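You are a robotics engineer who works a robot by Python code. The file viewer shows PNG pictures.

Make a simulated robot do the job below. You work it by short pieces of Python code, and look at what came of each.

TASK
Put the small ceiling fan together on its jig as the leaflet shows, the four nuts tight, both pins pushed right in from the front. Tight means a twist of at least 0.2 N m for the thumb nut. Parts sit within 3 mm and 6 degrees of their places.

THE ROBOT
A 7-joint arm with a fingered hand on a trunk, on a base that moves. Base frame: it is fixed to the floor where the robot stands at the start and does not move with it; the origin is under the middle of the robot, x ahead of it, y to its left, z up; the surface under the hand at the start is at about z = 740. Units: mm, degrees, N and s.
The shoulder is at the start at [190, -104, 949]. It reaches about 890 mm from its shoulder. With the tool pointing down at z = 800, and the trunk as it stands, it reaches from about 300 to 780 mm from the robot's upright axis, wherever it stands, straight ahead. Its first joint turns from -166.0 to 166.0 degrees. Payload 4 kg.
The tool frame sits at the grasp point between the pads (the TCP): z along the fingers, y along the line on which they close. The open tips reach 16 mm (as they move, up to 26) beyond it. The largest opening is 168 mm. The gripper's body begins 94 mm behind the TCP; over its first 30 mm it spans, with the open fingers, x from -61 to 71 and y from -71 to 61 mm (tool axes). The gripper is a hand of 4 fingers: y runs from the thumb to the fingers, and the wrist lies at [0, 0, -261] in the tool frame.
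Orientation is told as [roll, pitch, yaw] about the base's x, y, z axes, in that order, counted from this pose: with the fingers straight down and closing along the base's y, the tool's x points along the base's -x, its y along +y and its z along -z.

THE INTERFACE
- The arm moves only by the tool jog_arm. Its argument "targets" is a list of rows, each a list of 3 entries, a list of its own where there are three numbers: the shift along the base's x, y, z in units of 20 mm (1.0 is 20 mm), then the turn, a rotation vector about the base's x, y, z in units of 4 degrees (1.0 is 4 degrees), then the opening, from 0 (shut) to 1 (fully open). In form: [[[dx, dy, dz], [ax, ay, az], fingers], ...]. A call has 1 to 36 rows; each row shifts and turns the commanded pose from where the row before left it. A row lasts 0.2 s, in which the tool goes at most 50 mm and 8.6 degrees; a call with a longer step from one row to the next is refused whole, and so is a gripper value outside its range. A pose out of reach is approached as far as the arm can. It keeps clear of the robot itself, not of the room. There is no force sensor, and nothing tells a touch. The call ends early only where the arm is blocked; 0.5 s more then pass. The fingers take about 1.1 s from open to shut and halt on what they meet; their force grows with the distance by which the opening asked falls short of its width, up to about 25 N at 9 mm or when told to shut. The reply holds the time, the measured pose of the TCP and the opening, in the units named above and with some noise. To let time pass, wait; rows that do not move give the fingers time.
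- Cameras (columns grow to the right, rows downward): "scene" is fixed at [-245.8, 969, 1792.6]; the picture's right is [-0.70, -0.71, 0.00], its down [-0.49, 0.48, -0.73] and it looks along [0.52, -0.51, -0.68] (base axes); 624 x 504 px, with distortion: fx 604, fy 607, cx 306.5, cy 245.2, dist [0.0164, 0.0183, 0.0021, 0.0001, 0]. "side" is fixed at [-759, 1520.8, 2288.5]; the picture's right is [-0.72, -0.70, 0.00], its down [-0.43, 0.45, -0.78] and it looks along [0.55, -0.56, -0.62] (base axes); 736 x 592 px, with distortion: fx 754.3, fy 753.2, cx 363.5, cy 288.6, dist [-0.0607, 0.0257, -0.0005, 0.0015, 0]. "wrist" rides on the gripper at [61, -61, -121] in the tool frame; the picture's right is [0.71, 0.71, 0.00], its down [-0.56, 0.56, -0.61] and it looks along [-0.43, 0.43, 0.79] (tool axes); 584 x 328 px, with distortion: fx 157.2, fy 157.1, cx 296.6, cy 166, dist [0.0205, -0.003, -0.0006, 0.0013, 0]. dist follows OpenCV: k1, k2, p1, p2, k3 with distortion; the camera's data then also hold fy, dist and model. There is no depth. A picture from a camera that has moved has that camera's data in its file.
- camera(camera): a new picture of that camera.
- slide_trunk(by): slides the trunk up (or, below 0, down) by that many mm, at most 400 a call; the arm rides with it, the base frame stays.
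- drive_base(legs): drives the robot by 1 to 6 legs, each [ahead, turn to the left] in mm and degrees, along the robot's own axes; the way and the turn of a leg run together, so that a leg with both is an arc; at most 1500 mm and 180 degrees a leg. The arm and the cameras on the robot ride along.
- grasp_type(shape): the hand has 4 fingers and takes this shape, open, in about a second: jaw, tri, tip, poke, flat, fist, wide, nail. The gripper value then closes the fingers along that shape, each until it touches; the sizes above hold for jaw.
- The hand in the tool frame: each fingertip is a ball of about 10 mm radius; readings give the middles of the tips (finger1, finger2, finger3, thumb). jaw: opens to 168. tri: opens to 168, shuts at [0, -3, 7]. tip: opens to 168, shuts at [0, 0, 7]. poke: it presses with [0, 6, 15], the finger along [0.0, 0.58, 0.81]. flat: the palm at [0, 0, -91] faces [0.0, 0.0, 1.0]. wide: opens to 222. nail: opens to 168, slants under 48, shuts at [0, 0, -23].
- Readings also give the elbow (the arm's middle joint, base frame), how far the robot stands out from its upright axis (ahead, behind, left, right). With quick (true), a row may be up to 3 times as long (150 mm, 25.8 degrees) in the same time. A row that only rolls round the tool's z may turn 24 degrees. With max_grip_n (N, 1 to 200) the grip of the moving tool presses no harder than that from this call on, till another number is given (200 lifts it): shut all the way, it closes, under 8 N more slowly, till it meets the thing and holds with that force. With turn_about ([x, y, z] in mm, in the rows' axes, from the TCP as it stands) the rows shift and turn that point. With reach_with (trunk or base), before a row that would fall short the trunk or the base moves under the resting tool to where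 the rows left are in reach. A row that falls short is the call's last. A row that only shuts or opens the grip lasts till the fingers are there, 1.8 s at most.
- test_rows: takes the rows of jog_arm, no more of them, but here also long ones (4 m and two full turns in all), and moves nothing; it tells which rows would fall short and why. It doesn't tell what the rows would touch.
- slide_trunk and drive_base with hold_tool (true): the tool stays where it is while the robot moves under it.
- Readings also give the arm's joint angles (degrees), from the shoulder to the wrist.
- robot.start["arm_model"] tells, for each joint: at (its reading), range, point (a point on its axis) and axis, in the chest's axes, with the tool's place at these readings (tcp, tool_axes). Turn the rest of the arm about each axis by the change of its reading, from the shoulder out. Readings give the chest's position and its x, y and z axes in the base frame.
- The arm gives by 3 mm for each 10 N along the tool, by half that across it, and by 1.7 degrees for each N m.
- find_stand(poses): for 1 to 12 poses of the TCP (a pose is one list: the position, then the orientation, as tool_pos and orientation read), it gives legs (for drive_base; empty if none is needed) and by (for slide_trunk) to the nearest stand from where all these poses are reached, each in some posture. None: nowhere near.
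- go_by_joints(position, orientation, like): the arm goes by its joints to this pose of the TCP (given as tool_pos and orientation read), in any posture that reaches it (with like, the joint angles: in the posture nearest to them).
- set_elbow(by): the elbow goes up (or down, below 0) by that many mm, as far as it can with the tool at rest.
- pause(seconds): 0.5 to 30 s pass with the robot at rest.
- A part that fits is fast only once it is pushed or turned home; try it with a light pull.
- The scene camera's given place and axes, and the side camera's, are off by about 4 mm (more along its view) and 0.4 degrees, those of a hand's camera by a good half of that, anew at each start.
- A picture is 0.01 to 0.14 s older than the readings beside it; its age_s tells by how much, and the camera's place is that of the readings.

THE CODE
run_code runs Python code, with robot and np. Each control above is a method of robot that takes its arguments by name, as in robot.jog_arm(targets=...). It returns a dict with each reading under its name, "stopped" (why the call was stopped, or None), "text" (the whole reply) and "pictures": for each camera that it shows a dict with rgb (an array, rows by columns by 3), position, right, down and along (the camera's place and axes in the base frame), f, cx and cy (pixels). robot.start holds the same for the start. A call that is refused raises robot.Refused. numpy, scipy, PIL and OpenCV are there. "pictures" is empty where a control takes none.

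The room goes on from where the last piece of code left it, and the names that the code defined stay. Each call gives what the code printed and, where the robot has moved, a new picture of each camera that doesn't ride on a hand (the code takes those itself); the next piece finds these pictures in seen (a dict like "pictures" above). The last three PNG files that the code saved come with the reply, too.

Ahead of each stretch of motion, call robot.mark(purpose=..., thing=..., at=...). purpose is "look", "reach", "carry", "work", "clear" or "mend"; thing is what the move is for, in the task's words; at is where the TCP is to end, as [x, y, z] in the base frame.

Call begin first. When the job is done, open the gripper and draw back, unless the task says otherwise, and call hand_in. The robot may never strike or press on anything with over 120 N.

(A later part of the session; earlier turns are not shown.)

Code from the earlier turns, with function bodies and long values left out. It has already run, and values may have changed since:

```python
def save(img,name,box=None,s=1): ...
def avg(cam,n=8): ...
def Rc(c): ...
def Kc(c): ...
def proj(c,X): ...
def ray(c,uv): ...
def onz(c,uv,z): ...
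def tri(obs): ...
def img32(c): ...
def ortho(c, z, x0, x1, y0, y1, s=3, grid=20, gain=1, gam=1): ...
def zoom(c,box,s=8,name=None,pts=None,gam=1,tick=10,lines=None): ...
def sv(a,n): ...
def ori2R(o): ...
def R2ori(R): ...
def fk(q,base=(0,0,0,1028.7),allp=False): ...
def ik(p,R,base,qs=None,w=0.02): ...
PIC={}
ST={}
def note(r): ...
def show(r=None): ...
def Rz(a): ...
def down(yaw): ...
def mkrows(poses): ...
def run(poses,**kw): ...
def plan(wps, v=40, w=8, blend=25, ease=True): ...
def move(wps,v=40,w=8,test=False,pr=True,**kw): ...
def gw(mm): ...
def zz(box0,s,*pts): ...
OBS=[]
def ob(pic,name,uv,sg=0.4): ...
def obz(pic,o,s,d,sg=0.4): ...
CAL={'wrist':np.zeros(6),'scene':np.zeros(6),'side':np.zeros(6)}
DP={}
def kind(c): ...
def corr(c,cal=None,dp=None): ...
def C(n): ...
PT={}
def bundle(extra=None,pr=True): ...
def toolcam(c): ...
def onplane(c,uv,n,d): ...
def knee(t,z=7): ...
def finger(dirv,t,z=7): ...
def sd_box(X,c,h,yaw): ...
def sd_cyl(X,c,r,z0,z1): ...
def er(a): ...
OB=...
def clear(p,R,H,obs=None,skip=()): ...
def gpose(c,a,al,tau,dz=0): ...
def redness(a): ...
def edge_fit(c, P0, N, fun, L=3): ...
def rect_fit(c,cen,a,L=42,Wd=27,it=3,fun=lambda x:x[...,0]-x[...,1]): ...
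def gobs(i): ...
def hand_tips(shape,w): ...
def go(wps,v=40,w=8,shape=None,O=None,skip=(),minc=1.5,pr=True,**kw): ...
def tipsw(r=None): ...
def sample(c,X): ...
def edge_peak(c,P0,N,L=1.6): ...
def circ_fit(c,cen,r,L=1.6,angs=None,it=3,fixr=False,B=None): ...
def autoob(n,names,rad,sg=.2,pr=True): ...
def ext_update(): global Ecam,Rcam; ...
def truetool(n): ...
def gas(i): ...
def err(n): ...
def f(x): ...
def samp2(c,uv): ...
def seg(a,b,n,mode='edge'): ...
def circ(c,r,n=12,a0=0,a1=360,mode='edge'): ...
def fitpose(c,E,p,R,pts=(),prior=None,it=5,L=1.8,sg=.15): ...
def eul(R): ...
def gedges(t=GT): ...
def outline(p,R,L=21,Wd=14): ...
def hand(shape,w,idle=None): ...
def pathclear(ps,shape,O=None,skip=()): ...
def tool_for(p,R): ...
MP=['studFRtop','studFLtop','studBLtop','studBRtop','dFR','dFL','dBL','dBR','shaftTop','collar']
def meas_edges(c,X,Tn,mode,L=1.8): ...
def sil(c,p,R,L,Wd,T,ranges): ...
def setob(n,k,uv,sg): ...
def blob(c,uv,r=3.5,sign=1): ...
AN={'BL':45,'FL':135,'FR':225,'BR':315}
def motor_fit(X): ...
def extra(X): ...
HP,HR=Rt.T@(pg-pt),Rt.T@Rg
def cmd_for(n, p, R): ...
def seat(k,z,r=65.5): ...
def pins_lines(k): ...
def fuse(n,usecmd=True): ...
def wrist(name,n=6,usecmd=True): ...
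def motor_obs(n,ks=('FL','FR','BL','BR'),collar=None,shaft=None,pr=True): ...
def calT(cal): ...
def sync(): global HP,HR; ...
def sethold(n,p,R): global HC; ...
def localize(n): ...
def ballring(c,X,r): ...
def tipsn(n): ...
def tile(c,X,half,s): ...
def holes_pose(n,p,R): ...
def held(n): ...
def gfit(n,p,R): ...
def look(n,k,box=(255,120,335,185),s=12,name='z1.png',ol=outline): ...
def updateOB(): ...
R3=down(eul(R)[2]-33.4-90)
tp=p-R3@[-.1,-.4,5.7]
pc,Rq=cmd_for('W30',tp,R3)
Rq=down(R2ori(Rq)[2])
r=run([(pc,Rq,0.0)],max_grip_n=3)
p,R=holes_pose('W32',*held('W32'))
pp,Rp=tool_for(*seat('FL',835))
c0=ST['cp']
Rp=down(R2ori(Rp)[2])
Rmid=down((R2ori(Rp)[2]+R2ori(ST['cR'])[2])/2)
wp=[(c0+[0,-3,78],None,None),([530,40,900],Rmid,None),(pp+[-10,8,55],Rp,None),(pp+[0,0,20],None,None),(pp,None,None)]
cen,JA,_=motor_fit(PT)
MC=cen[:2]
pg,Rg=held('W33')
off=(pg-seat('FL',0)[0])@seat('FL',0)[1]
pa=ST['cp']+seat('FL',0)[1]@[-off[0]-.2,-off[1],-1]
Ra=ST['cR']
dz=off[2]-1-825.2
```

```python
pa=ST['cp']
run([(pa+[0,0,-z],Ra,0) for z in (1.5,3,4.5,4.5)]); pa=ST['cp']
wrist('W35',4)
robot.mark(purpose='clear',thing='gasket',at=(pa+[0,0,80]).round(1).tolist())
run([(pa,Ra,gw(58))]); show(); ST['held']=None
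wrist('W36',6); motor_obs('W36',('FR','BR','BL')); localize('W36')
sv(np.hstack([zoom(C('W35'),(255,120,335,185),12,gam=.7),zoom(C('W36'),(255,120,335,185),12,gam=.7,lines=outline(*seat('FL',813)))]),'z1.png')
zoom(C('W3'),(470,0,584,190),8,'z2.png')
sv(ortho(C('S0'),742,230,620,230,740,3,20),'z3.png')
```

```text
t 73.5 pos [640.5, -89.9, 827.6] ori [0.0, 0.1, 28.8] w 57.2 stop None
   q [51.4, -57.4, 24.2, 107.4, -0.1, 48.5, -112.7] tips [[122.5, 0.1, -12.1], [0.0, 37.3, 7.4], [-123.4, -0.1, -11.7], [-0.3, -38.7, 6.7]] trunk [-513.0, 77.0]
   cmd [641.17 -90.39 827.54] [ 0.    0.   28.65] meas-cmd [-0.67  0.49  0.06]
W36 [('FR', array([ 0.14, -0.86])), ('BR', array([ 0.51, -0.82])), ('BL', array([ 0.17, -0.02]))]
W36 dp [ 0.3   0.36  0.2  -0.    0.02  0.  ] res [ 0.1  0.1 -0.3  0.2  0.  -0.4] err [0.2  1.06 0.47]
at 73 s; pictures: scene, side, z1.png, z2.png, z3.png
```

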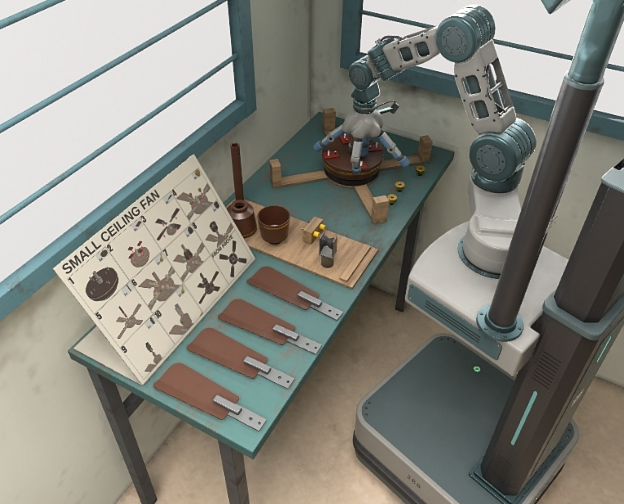

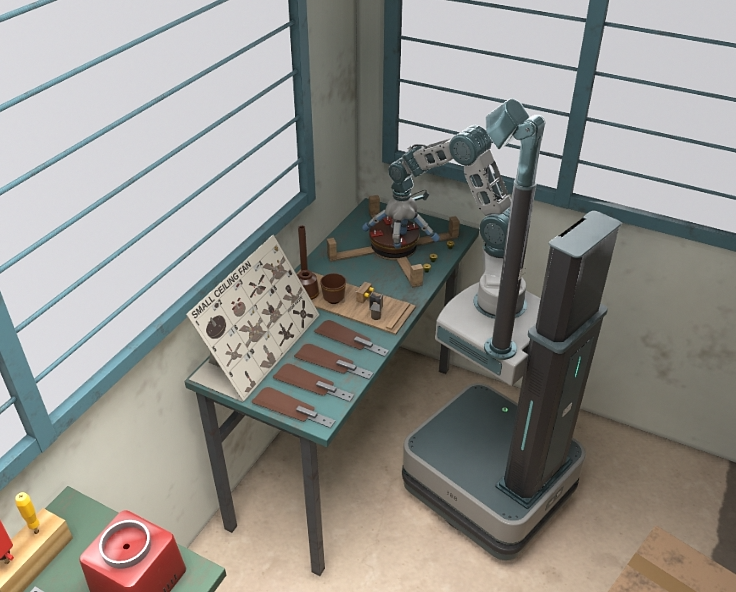

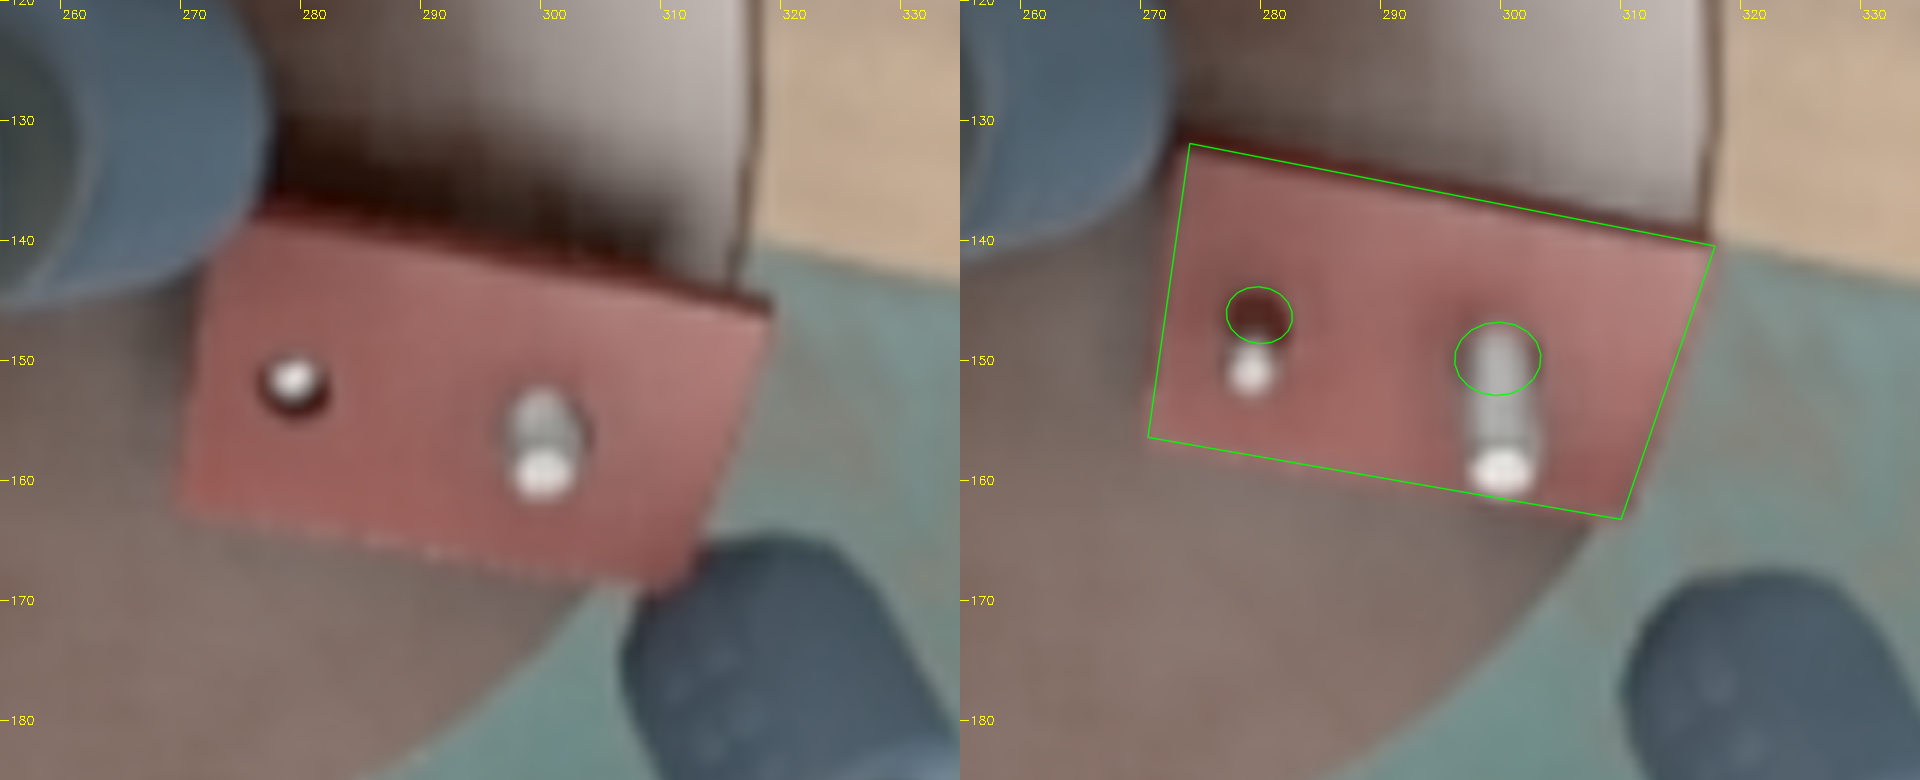

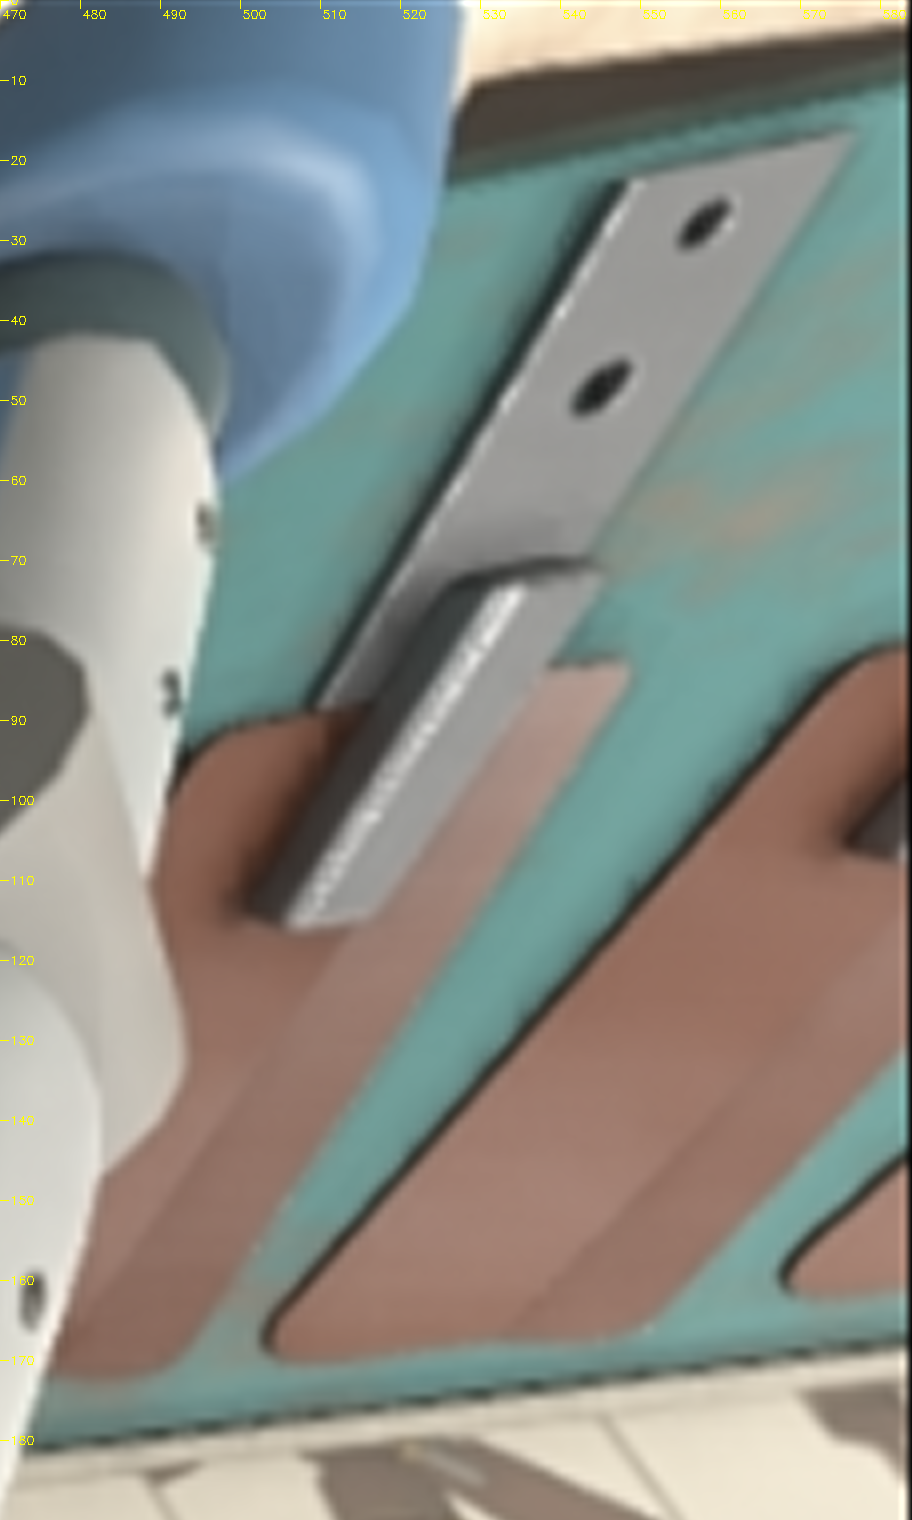

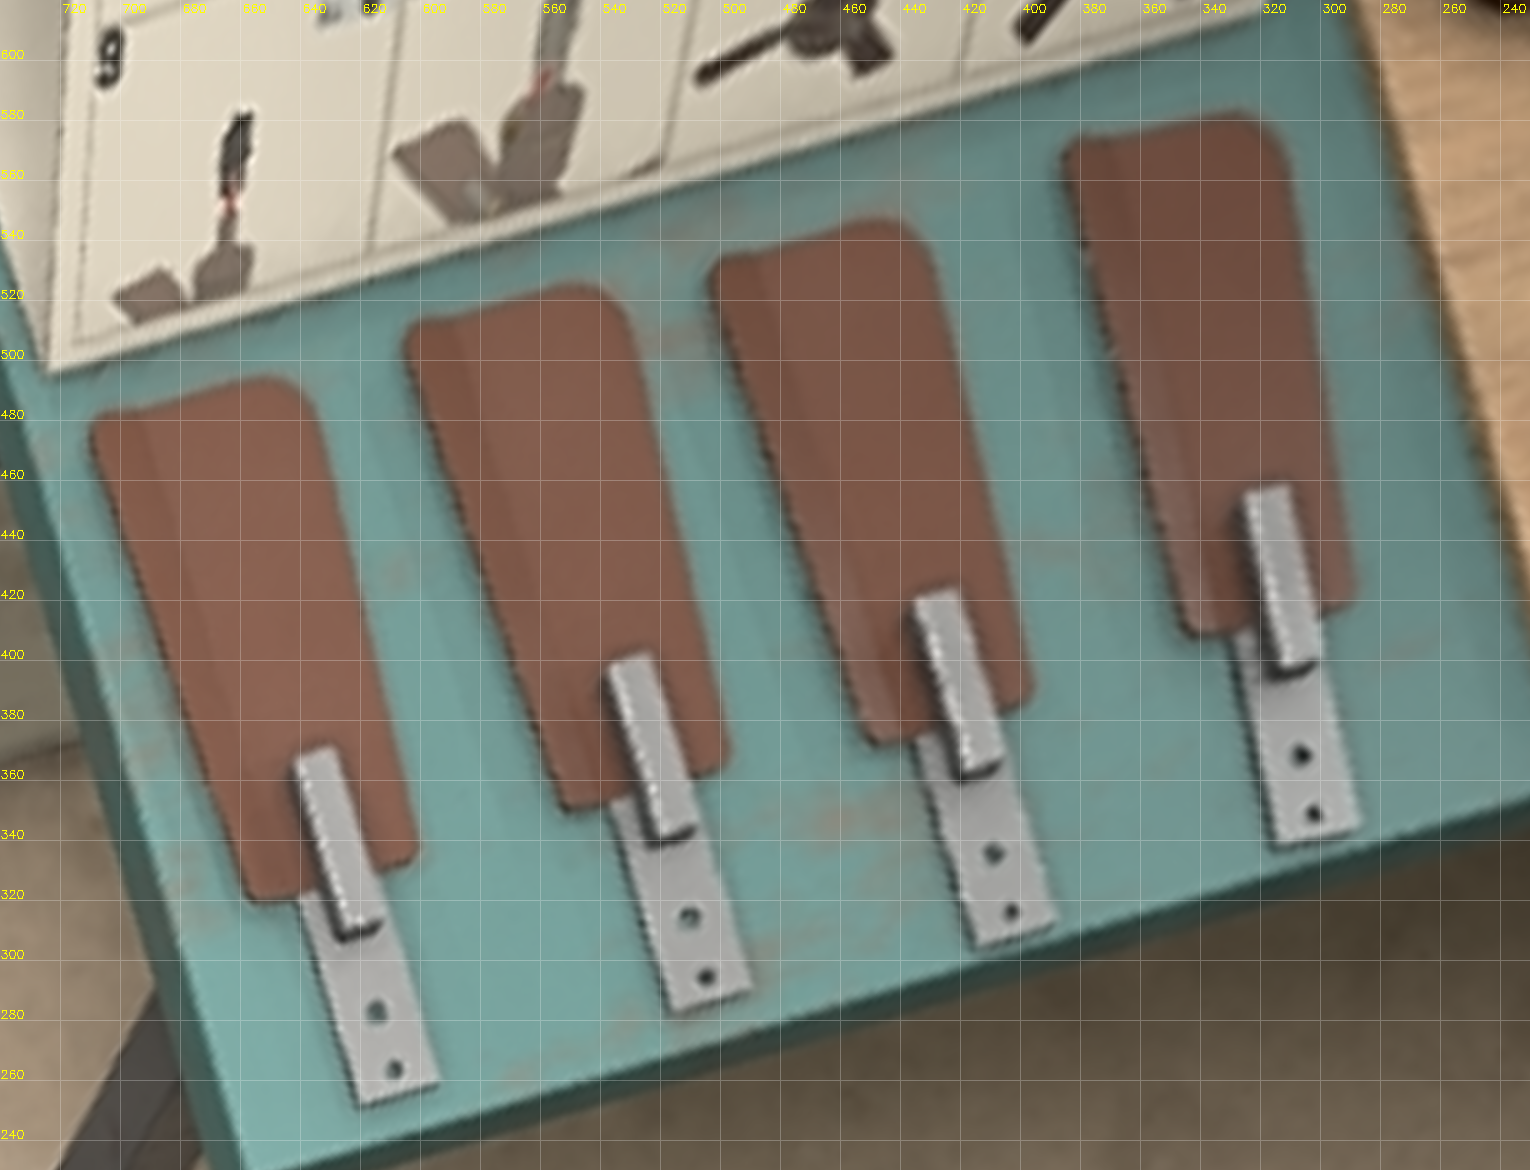

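```python
setob('W3','nutA',(222/2.5,391/2.5),.8)
obz('W3',(470,0),8,dict(b1d=(704,224),b1s=(601,388),b1c1=(630,181),b1c2=(860,128),rib1a=(508,582),rib1b=(603,568),rib1c=(287,926),rib1d=(372,917)),.4)
obz('S0',(145,255),7,dict(b1s=(1291,386),b1d=(1343,413),b1c1=(1384,398),b1c2=(1338,455)),.3)
obz('S0',(145,255),7,dict(rib1a=(1236,327),rib1b=(1213,351),rib1c=(1091,245),rib1d=(1065,271)),.5)
bundle(extra,pr=False); sync()
for k in ['b1d','b1s','b1c1','b1c2','rib1a','rib1b','rib1c','rib1d','nutA','nutB','nutC','nutD','trayFR','postFL1']: print(k,PT[k])
for n,k in(('W33','nutB'),('W33','nutC'),('W27','nutD'),('W17','nutA')): print(k,circ_fit(C(n),PT[k],14,L=2.5))
def rings(c0,specs): return [np.array([np.r_[c0[:2],z]+r*er(a) for a in range(0,361,15)]) for r,z in specs]
def ztile(n,X,half,s,lines=None,gam=.7):
    c=C(n); u=proj(c,X); return zoom(c,(int(u[0])-half,int(u[1])-half,int(u[0])+half,int(u[1])+half),s,lines=lines,gam=gam)
sp=[(14,762.5),(14,750),(8,739)]
sv(np.hstack([ztile('W3',PT['nutA']-[0,0,10],20,15,rings(PT['nutA'],sp)),ztile('W17',PT['nutA']-[0,0,10],20,15,rings(PT['nutA'],sp)),ztile('S0',PT['nutB']-[0,0,10],10,30,rings(PT['nutB'],sp))]),'z1.png')
sv(np.hstack([ztile('W3',PT['nutA']-[0,0,10],20,15),ztile('W17',PT['nutA']-[0,0,10],20,15),ztile('S0',PT['nutB']-[0,0,10],10,30)]),'z2.png')
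```

```text
b1d [321.83 340.89 798.06]
b1s [337.22 343.26 799.7 ]
b1c1 [319.14 328.8  797.52]
b1c2 [312.16 352.31 795.91]
rib1a [357.66 342.97 808.08]
rib1b [355.23 354.37 807.42]
rib1c [400.98 350.41 812.61]
rib1d [398.9  362.79 811.64]
nutA [ 551.64 -255.4   762.72]
nutB [ 544.33 -153.7   762.77]
nutC [522.27 -93.54 762.76]
nutD [ 790.29 -241.64  762.76]
trayFR [421.96  77.71 744.87]
postFL1 [518.68  -3.32 814.66]
nutB (array([ 544.37, -153.59,  762.77]), np.float64(13.001431875581485), np.float64(0.19479598836771717))
nutC (array([522.49, -93.48, 762.76]), np.float64(13.080971505666248), np.float64(0.20212187397808337))
nutD (array([ 790.8 , -242.01,  762.76]), np.float64(13.607551328782746), np.float64(0.2947122472098533))
nutA (array([ 551.01, -255.84,  762.72]), np.float64(13.193310806978538), np.float64(0.474139401358372))
at 73 s; pictures: z1.png, z2.png
```

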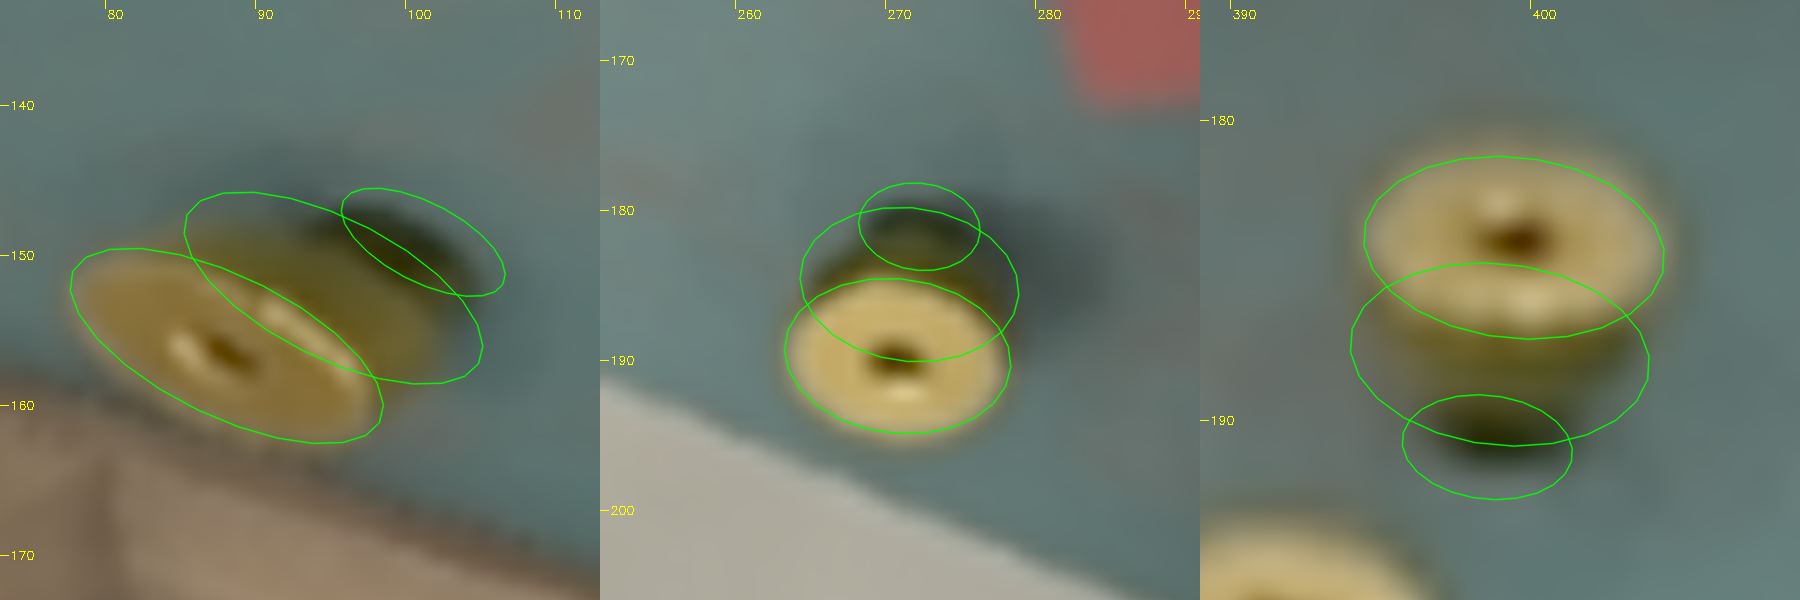

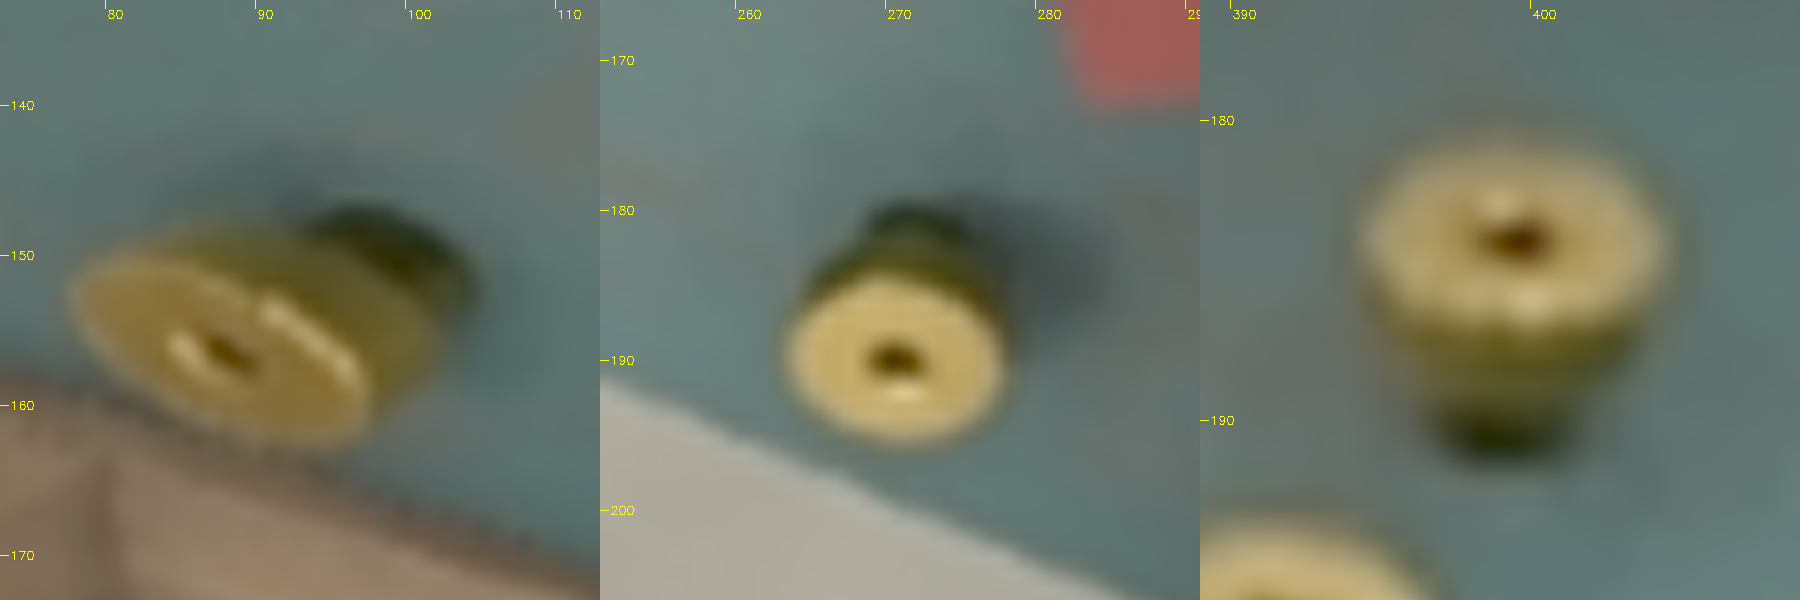

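```python
bad=['b1d','b1s','b1c1','b1c2','rib1a','rib1b','rib1c','rib1d']
OBS[:]=[o for o in OBS if o[1] not in bad]
for k in bad: PT.pop(k,None)
setob('W3','nutA',(87.8,156.6),.5)
obz('W3',(470,0),8,dict(b2d=(704,224),b2s=(601,388),b2c1=(630,181),b2c2=(860,128),rib2a=(508,582),rib2b=(603,568),rib2c=(287,926),rib2d=(372,917)),.4)
obz('S0',(145,255),7,dict(b2s=(1135,620),b2d=(1192,646),b2c1=(1235,626),b2c2=(1190,691)),.3)
obz('S0',(145,255),7,dict(rib2a=(1076,558),rib2b=(1052,585),rib2c=(917,481),rib2d=(889,510)),.5)
bundle(extra,pr=False); sync(); cen,JA,_=motor_fit(PT); MC=cen[:2]; M3=np.r_[MC,0]; print(CAL,cen,JA)
for k in [b.replace('1','2',1) for b in bad]+['nutA','nutB','nutC','nutD','trayFR']: print(k,PT[k])
sp=[(13,762.7),(13,752.7),(8,742)]
sv(np.hstack([ztile('W3',PT['nutA']-[0,0,10],20,15,rings(PT['nutA'],sp)),ztile('W27',PT['nutD']-[0,0,10],20,15,rings(PT['nutD'],sp)),ztile('S0',PT['nutB']-[0,0,10],10,30,rings(PT['nutB'],sp))]),'z1.png')
save(PIC['W22'],'w.png',s=2.5)
```

```text
{'wrist': array([ 1.82, -0.35,  3.6 ,  0.38, -0.36,  0.09]), 'scene': array([ -1.89,   2.93, -10.35,   0.28,   0.31,   0.31]), 'side': array([-0.47,  0.28, -1.34, -0.07,  0.17, -0.12])} [ 699.05 -121.69  820.61] 16.656799484442708
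b2d [314.4  405.05 745.75]
b2s [333.66 410.73 745.67]
b2c1 [310.97 389.75 745.11]
b2c2 [302.73 416.97 745.13]
rib2a [359.08 412.02 754.35]
rib2b [355.97 424.82 754.82]
rib2c [415.37 427.71 755.31]
rib2d [412.41 441.92 755.45]
nutA [ 551.51 -255.43  762.57]
nutB [ 544.29 -153.67  762.61]
nutC [522.27 -93.51 762.61]
nutD [ 790.17 -241.67  762.6 ]
trayFR [421.86  77.69 744.63]
at 73 s; pictures: z1.png, w.png
```

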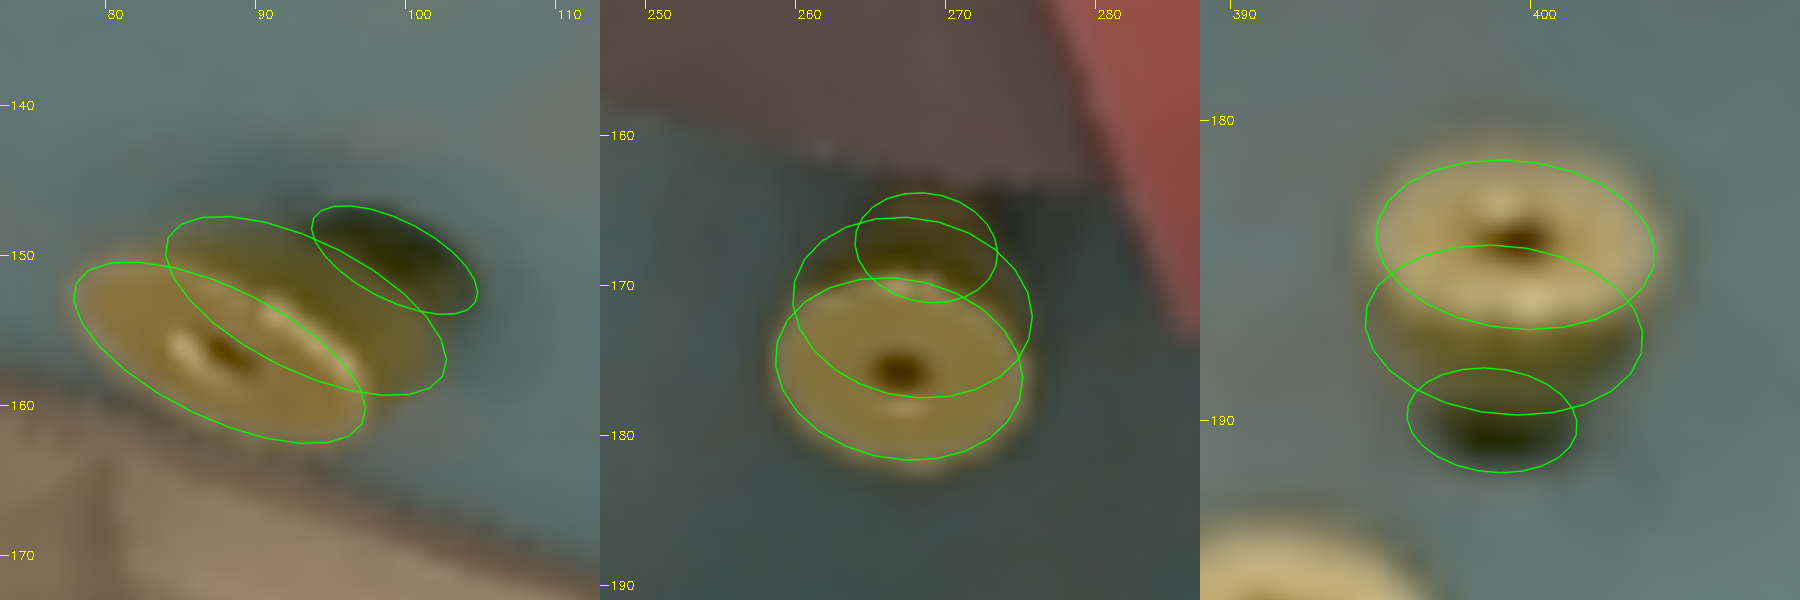

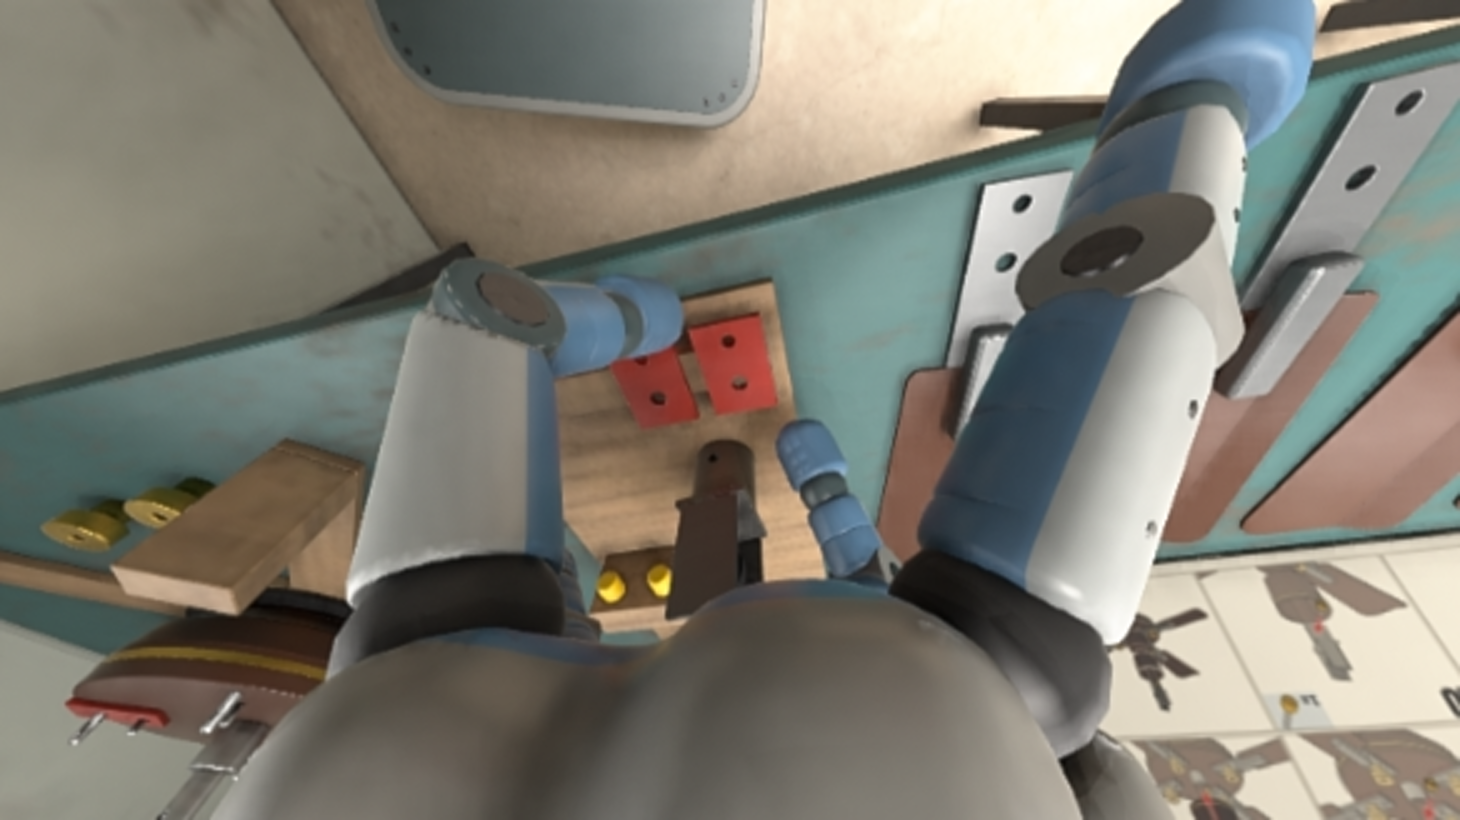

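```python
ZT=742.3
OB['table']=lambda X:sd_box(X,np.array([616,177,ZT-20]),np.array([238,567,20]),16.8)
updateOB()
for i in range(4):
    a=JA+45+90*i
    OB['post%d'%i]=lambda X,a=a:sd_box(X,M3+229*er(a)+[0,0,777],np.array([12.5,18,38]),a)
    OB['stud%d'%i]=lambda X,a=a:sd_cyl(X,M3+72*er(a),3,740,829)
    OB['arm%d'%i]=lambda X,a=a:sd_box(X,M3+150*er(a)+[0,0,744],np.array([80,16,4]),a)
def blade_ob(k):
    a=JA+AN[k]
    def f(X):
        L=(X-M3)@Rz(a); hw=np.clip(28+(L[:,0]-114)*11/170,28,39)
        q=np.c_[np.abs(L[:,0]-199)-86,np.abs(L[:,1])-hw,np.abs(L[:,2]-816.5)-3.5]; d1=np.linalg.norm(np.maximum(q,0),axis=1)+np.minimum(q.max(1),0)
        return np.minimum(np.minimum(d1,sd_box(X,M3+127*er(a)+[0,0,820],np.array([30,7.5,7]),a)),sd_box(X,M3+80*er(a)+[0,0,814],np.array([38,14,2]),a))
    return f
OBB=dict(OB); OBB.update({'blade'+k:blade_ob(k) for k in AN})
def nutclear(xy,O,w=36):
    best=[]
    for yaw in range(0,90,5):
        c=min(clear(np.r_[xy[:2],764.5+dz],down(yaw),hand('jaw',w),O,skip=('table',))[0] for dz in (0,20,40,60)); best.append((c,yaw))
    return max(best)
for k in 'ABCD': print(k,PT['nut'+k],nutclear(PT['nut'+k],OBB))
def sect(a,r,l): return M3+r*er(JA+a)+l*er(JA+a+90)
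for nm,xy in dict(C2=sect(180,192,-42),A2=sect(180,186,36),D2=sect(270,165,12),C3=sect(90,170,0)).items(): print(nm,xy,nutclear(xy,OBB),[round(np.linalg.norm((xy-PT['nut'+k])[:2])) for k in 'ABCD'])
print('front edge',[(onz(C('W22'),np.array(p)/2.5,ZT)-M3)@er(JA) for p in [(0,403),(300,330),(750,227),(1050,153)]])
```

```text
A [ 551.51 -255.43  762.57] ((np.float64(-13.8), 'bladeFR'), 85)
B [ 544.29 -153.67  762.61] ((np.float64(8.6), 'motor'), 40)
C [522.27 -93.51 762.61] ((np.float64(-13.8), 'bladeFL'), 85)
D [ 790.17 -241.67  762.6 ] ((np.float64(-13.8), 'bladeBR'), 80)
C2 [ 503.07 -136.49    0.  ] ((np.float64(19.3), 'bladeFL'), 20) [128, 45, 47, 306]
A2 [ 531.17 -209.49    0.  ] ((np.float64(18.6), 'bladeFR'), 15) [50, 57, 116, 261]
D2 [ 757.84 -276.33    0.  ] ((np.float64(14.0), 'motor'), 85) [207, 246, 298, 47]
C3 [650.32  41.18   0.  ] ((np.float64(20.1), 'motor'), 45) [313, 222, 186, 316]
front edge [np.float64(-229.22050382067783), np.float64(-229.86516751710397), np.float64(-228.1061881488422), np.float64(-227.39852927305466)]
at 73 s; pictures: none, as the robot has not moved
```

```python
NUT={k:PT['nut'+k].copy() for k in 'ABCD'}
def nut_obs(skip): return {'nut'+k:(lambda X,k=k:sd_cyl(X,NUT[k],13,740,762.7)) for k in NUT if k not in skip}
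NEW=dict(C=sect(180,190,-42),A=sect(180,184,38),D=sect(270,168,12))
def yawscan(xy,O,w=38):
    return [(y,min(clear(np.r_[xy[:2],764.6+dz],down(y),hand('jaw',w),O,skip=('table',))[0] for dz in (0,15,30))) for y in range(0,90,10)]
sav=dict(NUT)
for k in 'CAD':
    O=dict(OB); O.update(nut_obs(k))
    print(k,'from',[(y,float(c[0]),c[1]) for y,c in yawscan(NUT[k],O)]); print(k,'to  ',[(y,float(c[0]),c[1]) for y,c in yawscan(NEW[k],O)]); NUT[k]=np.r_[NEW[k][:2],762.6]
NUT.update(sav)
```

```text
C from [(0, 6.1, 'post1'), (10, -2.7, 'post1'), (20, -10.4, 'post1'), (30, -3.3, 'post1'), (40, 6.2, 'post1'), (50, 8.9, 'arm1'), (60, 8.5, 'arm1'), (70, 8.7, 'arm1'), (80, 9.7, 'arm1')]
C to   [(0, -4.1, 'nutB'), (10, 1.2, 'nutB'), (20, 6.6, 'nutB'), (30, 1.9, 'nutB'), (40, -3.4, 'nutB'), (50, -8.0, 'nutB'), (60, -9.9, 'nutB'), (70, -9.9, 'nutB'), (80, -8.6, 'nutB')]
A from [(0, 7.0, 'post2'), (10, -1.9, 'post2'), (20, -9.6, 'post2'), (30, -12.9, 'post2'), (40, -6.2, 'post2'), (50, 3.9, 'post2'), (60, 13.8, 'arm2'), (70, 14.1, 'arm2'), (80, 15.1, 'arm2')]
A to   [(0, 2.9, 'nutB'), (10, 6.1, 'nutB'), (20, 10.7, 'nutB'), (30, 16.2, 'nutB'), (40, 15.6, 'nutB'), (50, 10.2, 'nutB'), (60, 5.7, 'nutB'), (70, 2.7, 'nutB'), (80, 1.7, 'nutB')]
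D from [(0, 8.5, 'motor'), (10, 0.6, 'motor'), (20, -5.0, 'motor'), (30, -7.7, 'motor'), (40, -8.0, 'motor'), (50, -6.6, 'motor'), (60, -2.2, 'motor'), (70, 4.8, 'motor'), (80, 12.0, 'arm3')]
D to   [(0, 13.4, 'motor'), (10, 9.1, 'motor'), (20, 7.5, 'motor'), (30, 8.7, 'motor'), (40, 12.6, 'motor'), (50, 18.9, 'motor'), (60, 27.0, 'motor'), (70, 28.3, 'motor'), (80, 20.0, 'motor')]
at 73 s; pictures: none, as the robot has not moved
```

```python
NEW['C']=sect(90,170,0)
c0=ST['cp']
go([(c0+[-4,2,78],None,None)],v=30,shape='tip',skip=('motor',))
r=note(robot.grasp_type(shape='jaw')); ST['g']=1.0; show()
pD=np.r_[NUT['D'][:2],764.6]
robot.mark(purpose='reach',thing='thumb nut (in the way of a blade)',at=pD.round(1).tolist())
O=dict(OB); O.update(nut_obs('D'))
go([(pD+[-15,20,140],down(-10),gw(70)),(pD+[0,0,90],None,gw(38)),(pD+[0,0,24],None,None)],v=[40,25,25],shape='jaw',O=O)
wrist('W37',6); a=circ_fit(C('W37'),NUT['D'],13,L=2.5); print(a,a[0]-NUT['D'])
zoom(C('W37'),(150,20,450,230),5,'z1.png',lines=rings(NUT['D'],sp)+[ballring(C('W37'),x,9.2) for x in tipsn('W37')],gam=.7)
```

```text
clearance (np.float64(14.2), 'collar', 0)
t 74.7 pos [637.2, -87.7, 906.4] ori [0.0, 0.0, 28.8] w 57.2 stop None
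   q [53.9, -60.7, 16.9, 101.3, -0.1, 61.8, -111.9] tips [[123.5, -0.8, -12.4], [0.1, 38.7, 7.0], [-125.0, -0.1, -12.9], [-0.3, -38.7, 6.7]] trunk [-513.0, 77.0]
   cmd [637.17 -88.39 905.54] [ 0.    0.   28.65] meas-cmd [0.03 0.69 0.86]
t 75.6 pos [637.0, -89.0, 904.7] ori [0.0, 0.1, 28.8] w 167.4 stop None
   q [53.9, -60.6, 17.0, 101.3, -0.1, 61.8, -111.9] tips [[95.5, 0.1, 6.9], [0.1, 91.7, 7.2], [-95.0, 0.1, 6.3], [-0.1, -91.7, 6.4]] trunk [-513.0, 77.0]
   cmd [637.17 -88.39 905.54] [ 0.    0.   28.65] meas-cmd [-0.17 -0.61 -0.84]
clearance (np.float64(18.1), 'shaft', 9)
t 78.3 pos [788.9, -243.0, 786.6] ori [-0.2, 0.0, -9.8] w 39.1 stop None
   q [39.3, -23.9, 58.4, 56.6, 0.2, 65.0, -95.7] tips [[27.0, 0.4, 5.0], [-0.3, 26.4, 4.5], [-26.6, 0.1, 4.4], [-0.4, -26.3, 6.0]] trunk [-513.0, 77.0]
   cmd [ 790.17 -241.67  788.6 ] [  0.   0. -10.] meas-cmd [-1.27 -1.33 -2.  ]
(array([ 791.22, -241.67,  762.6 ]), np.float64(13.314850786341932), np.float64(0.311563930479342)) [1.05 0.   0.  ]
at 78 s; pictures: scene, side, z1.png
```

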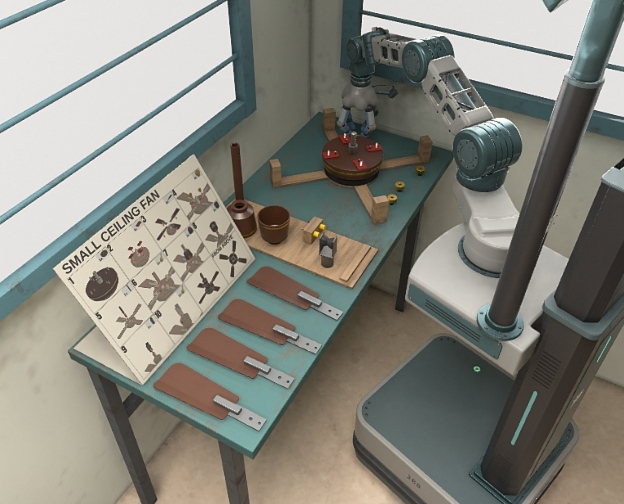

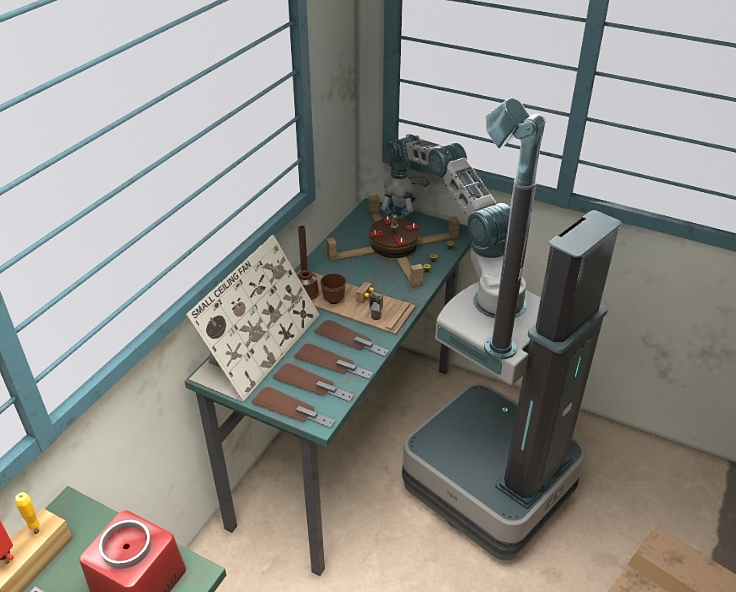

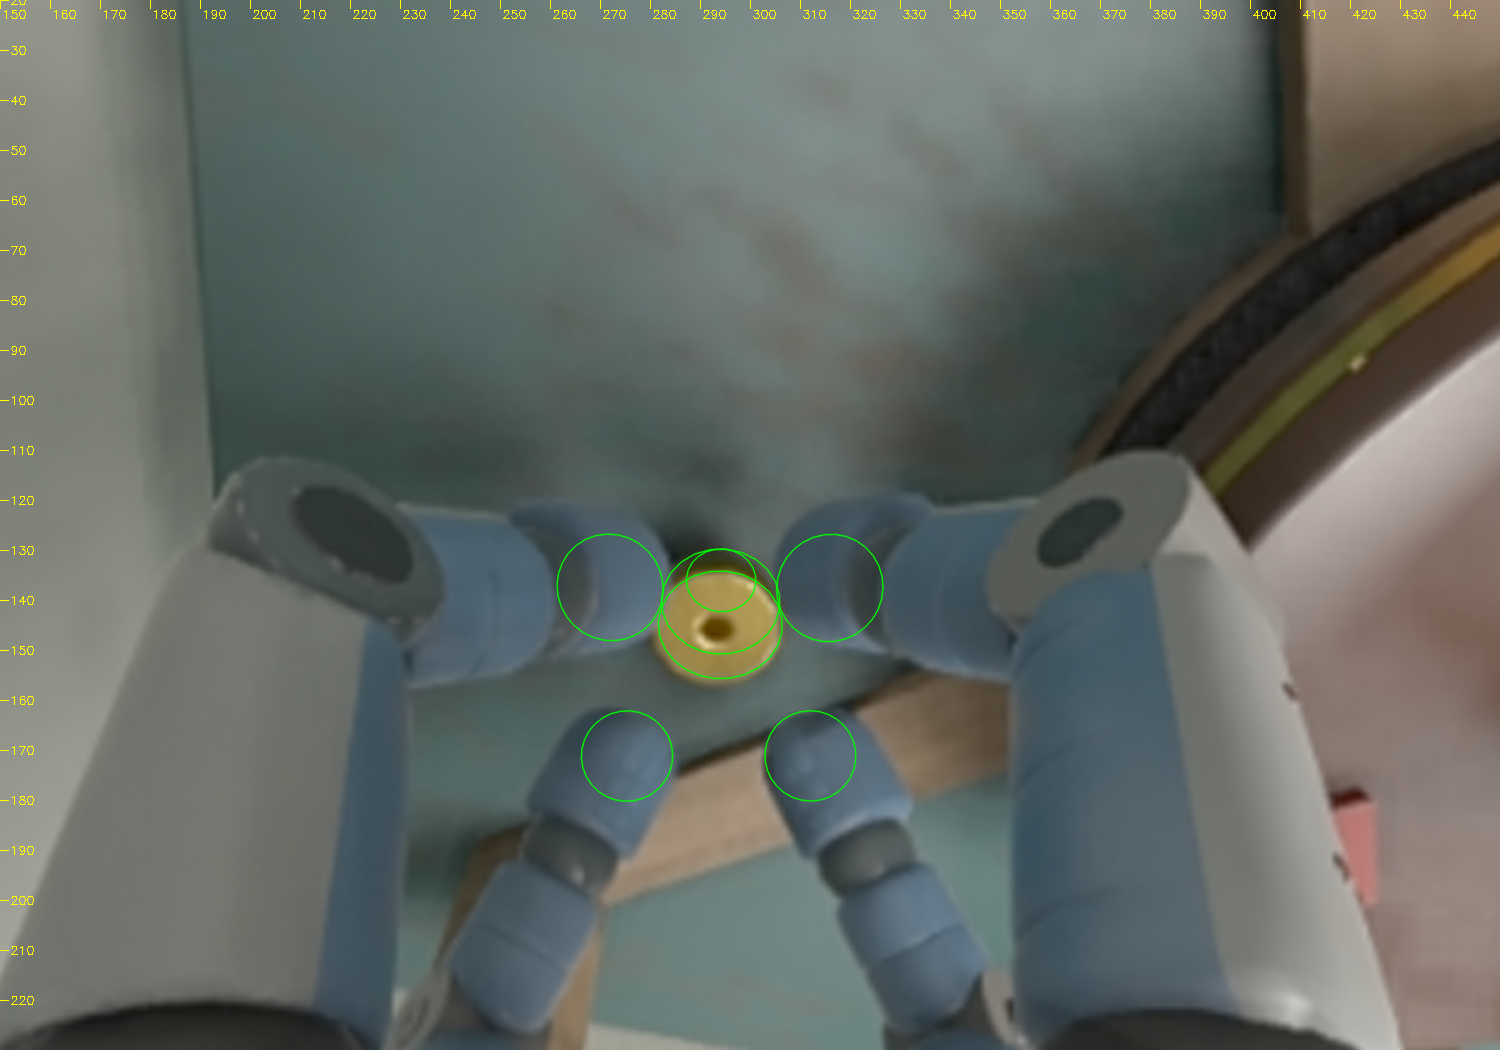

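```python
pt,Rt=truetool('W37'); pc=ST['cp']+np.r_[(a[0]-pt)[:2],762.6-pt[2]]; Rq=ST['cR']; print(pc)
go([(pc,Rq,None)],v=10)
run([(pc,Rq,0.0)],max_grip_n=8); show()
wrist('W38',4)
zoom(C('W38'),(240,110,350,200),9,'z1.png',gam=.7)
```

```text
[ 791.85 -241.13  763.62]
t 79.5 pos [792.0, -243.6, 761.1] ori [-0.2, -0.1, -9.8] w 38.8 stop None
   q [38.6, -23.1, 61.6, 55.7, 0.1, 62.7, -95.8] tips [[29.3, 0.0, 5.7], [-0.4, 28.3, 5.9], [-27.9, 0.1, 6.1], [-0.4, -29.6, 7.0]] trunk [-513.0, 77.0]
   cmd [ 791.85 -241.13  763.62] [  0.   0. -10.] meas-cmd [ 0.15 -2.47 -2.52]
t 80.7 pos [791.9, -243.3, 761.0] ori [-0.2, -0.1, -9.8] w 21.8 stop None
   q [38.7, -23.2, 61.5, 55.8, 0.2, 62.7, -95.8] tips [[20.3, 0.6, 5.5], [-0.1, 21.4, 6.0], [-20.3, 0.0, 5.7], [0.8, -18.7, 7.3]] trunk [-513.0, 77.0]
   cmd [ 791.85 -241.13  763.62] [  0.   0. -10.] meas-cmd [ 0.05 -2.17 -2.62]
at 81 s; pictures: scene, side, z1.png
```

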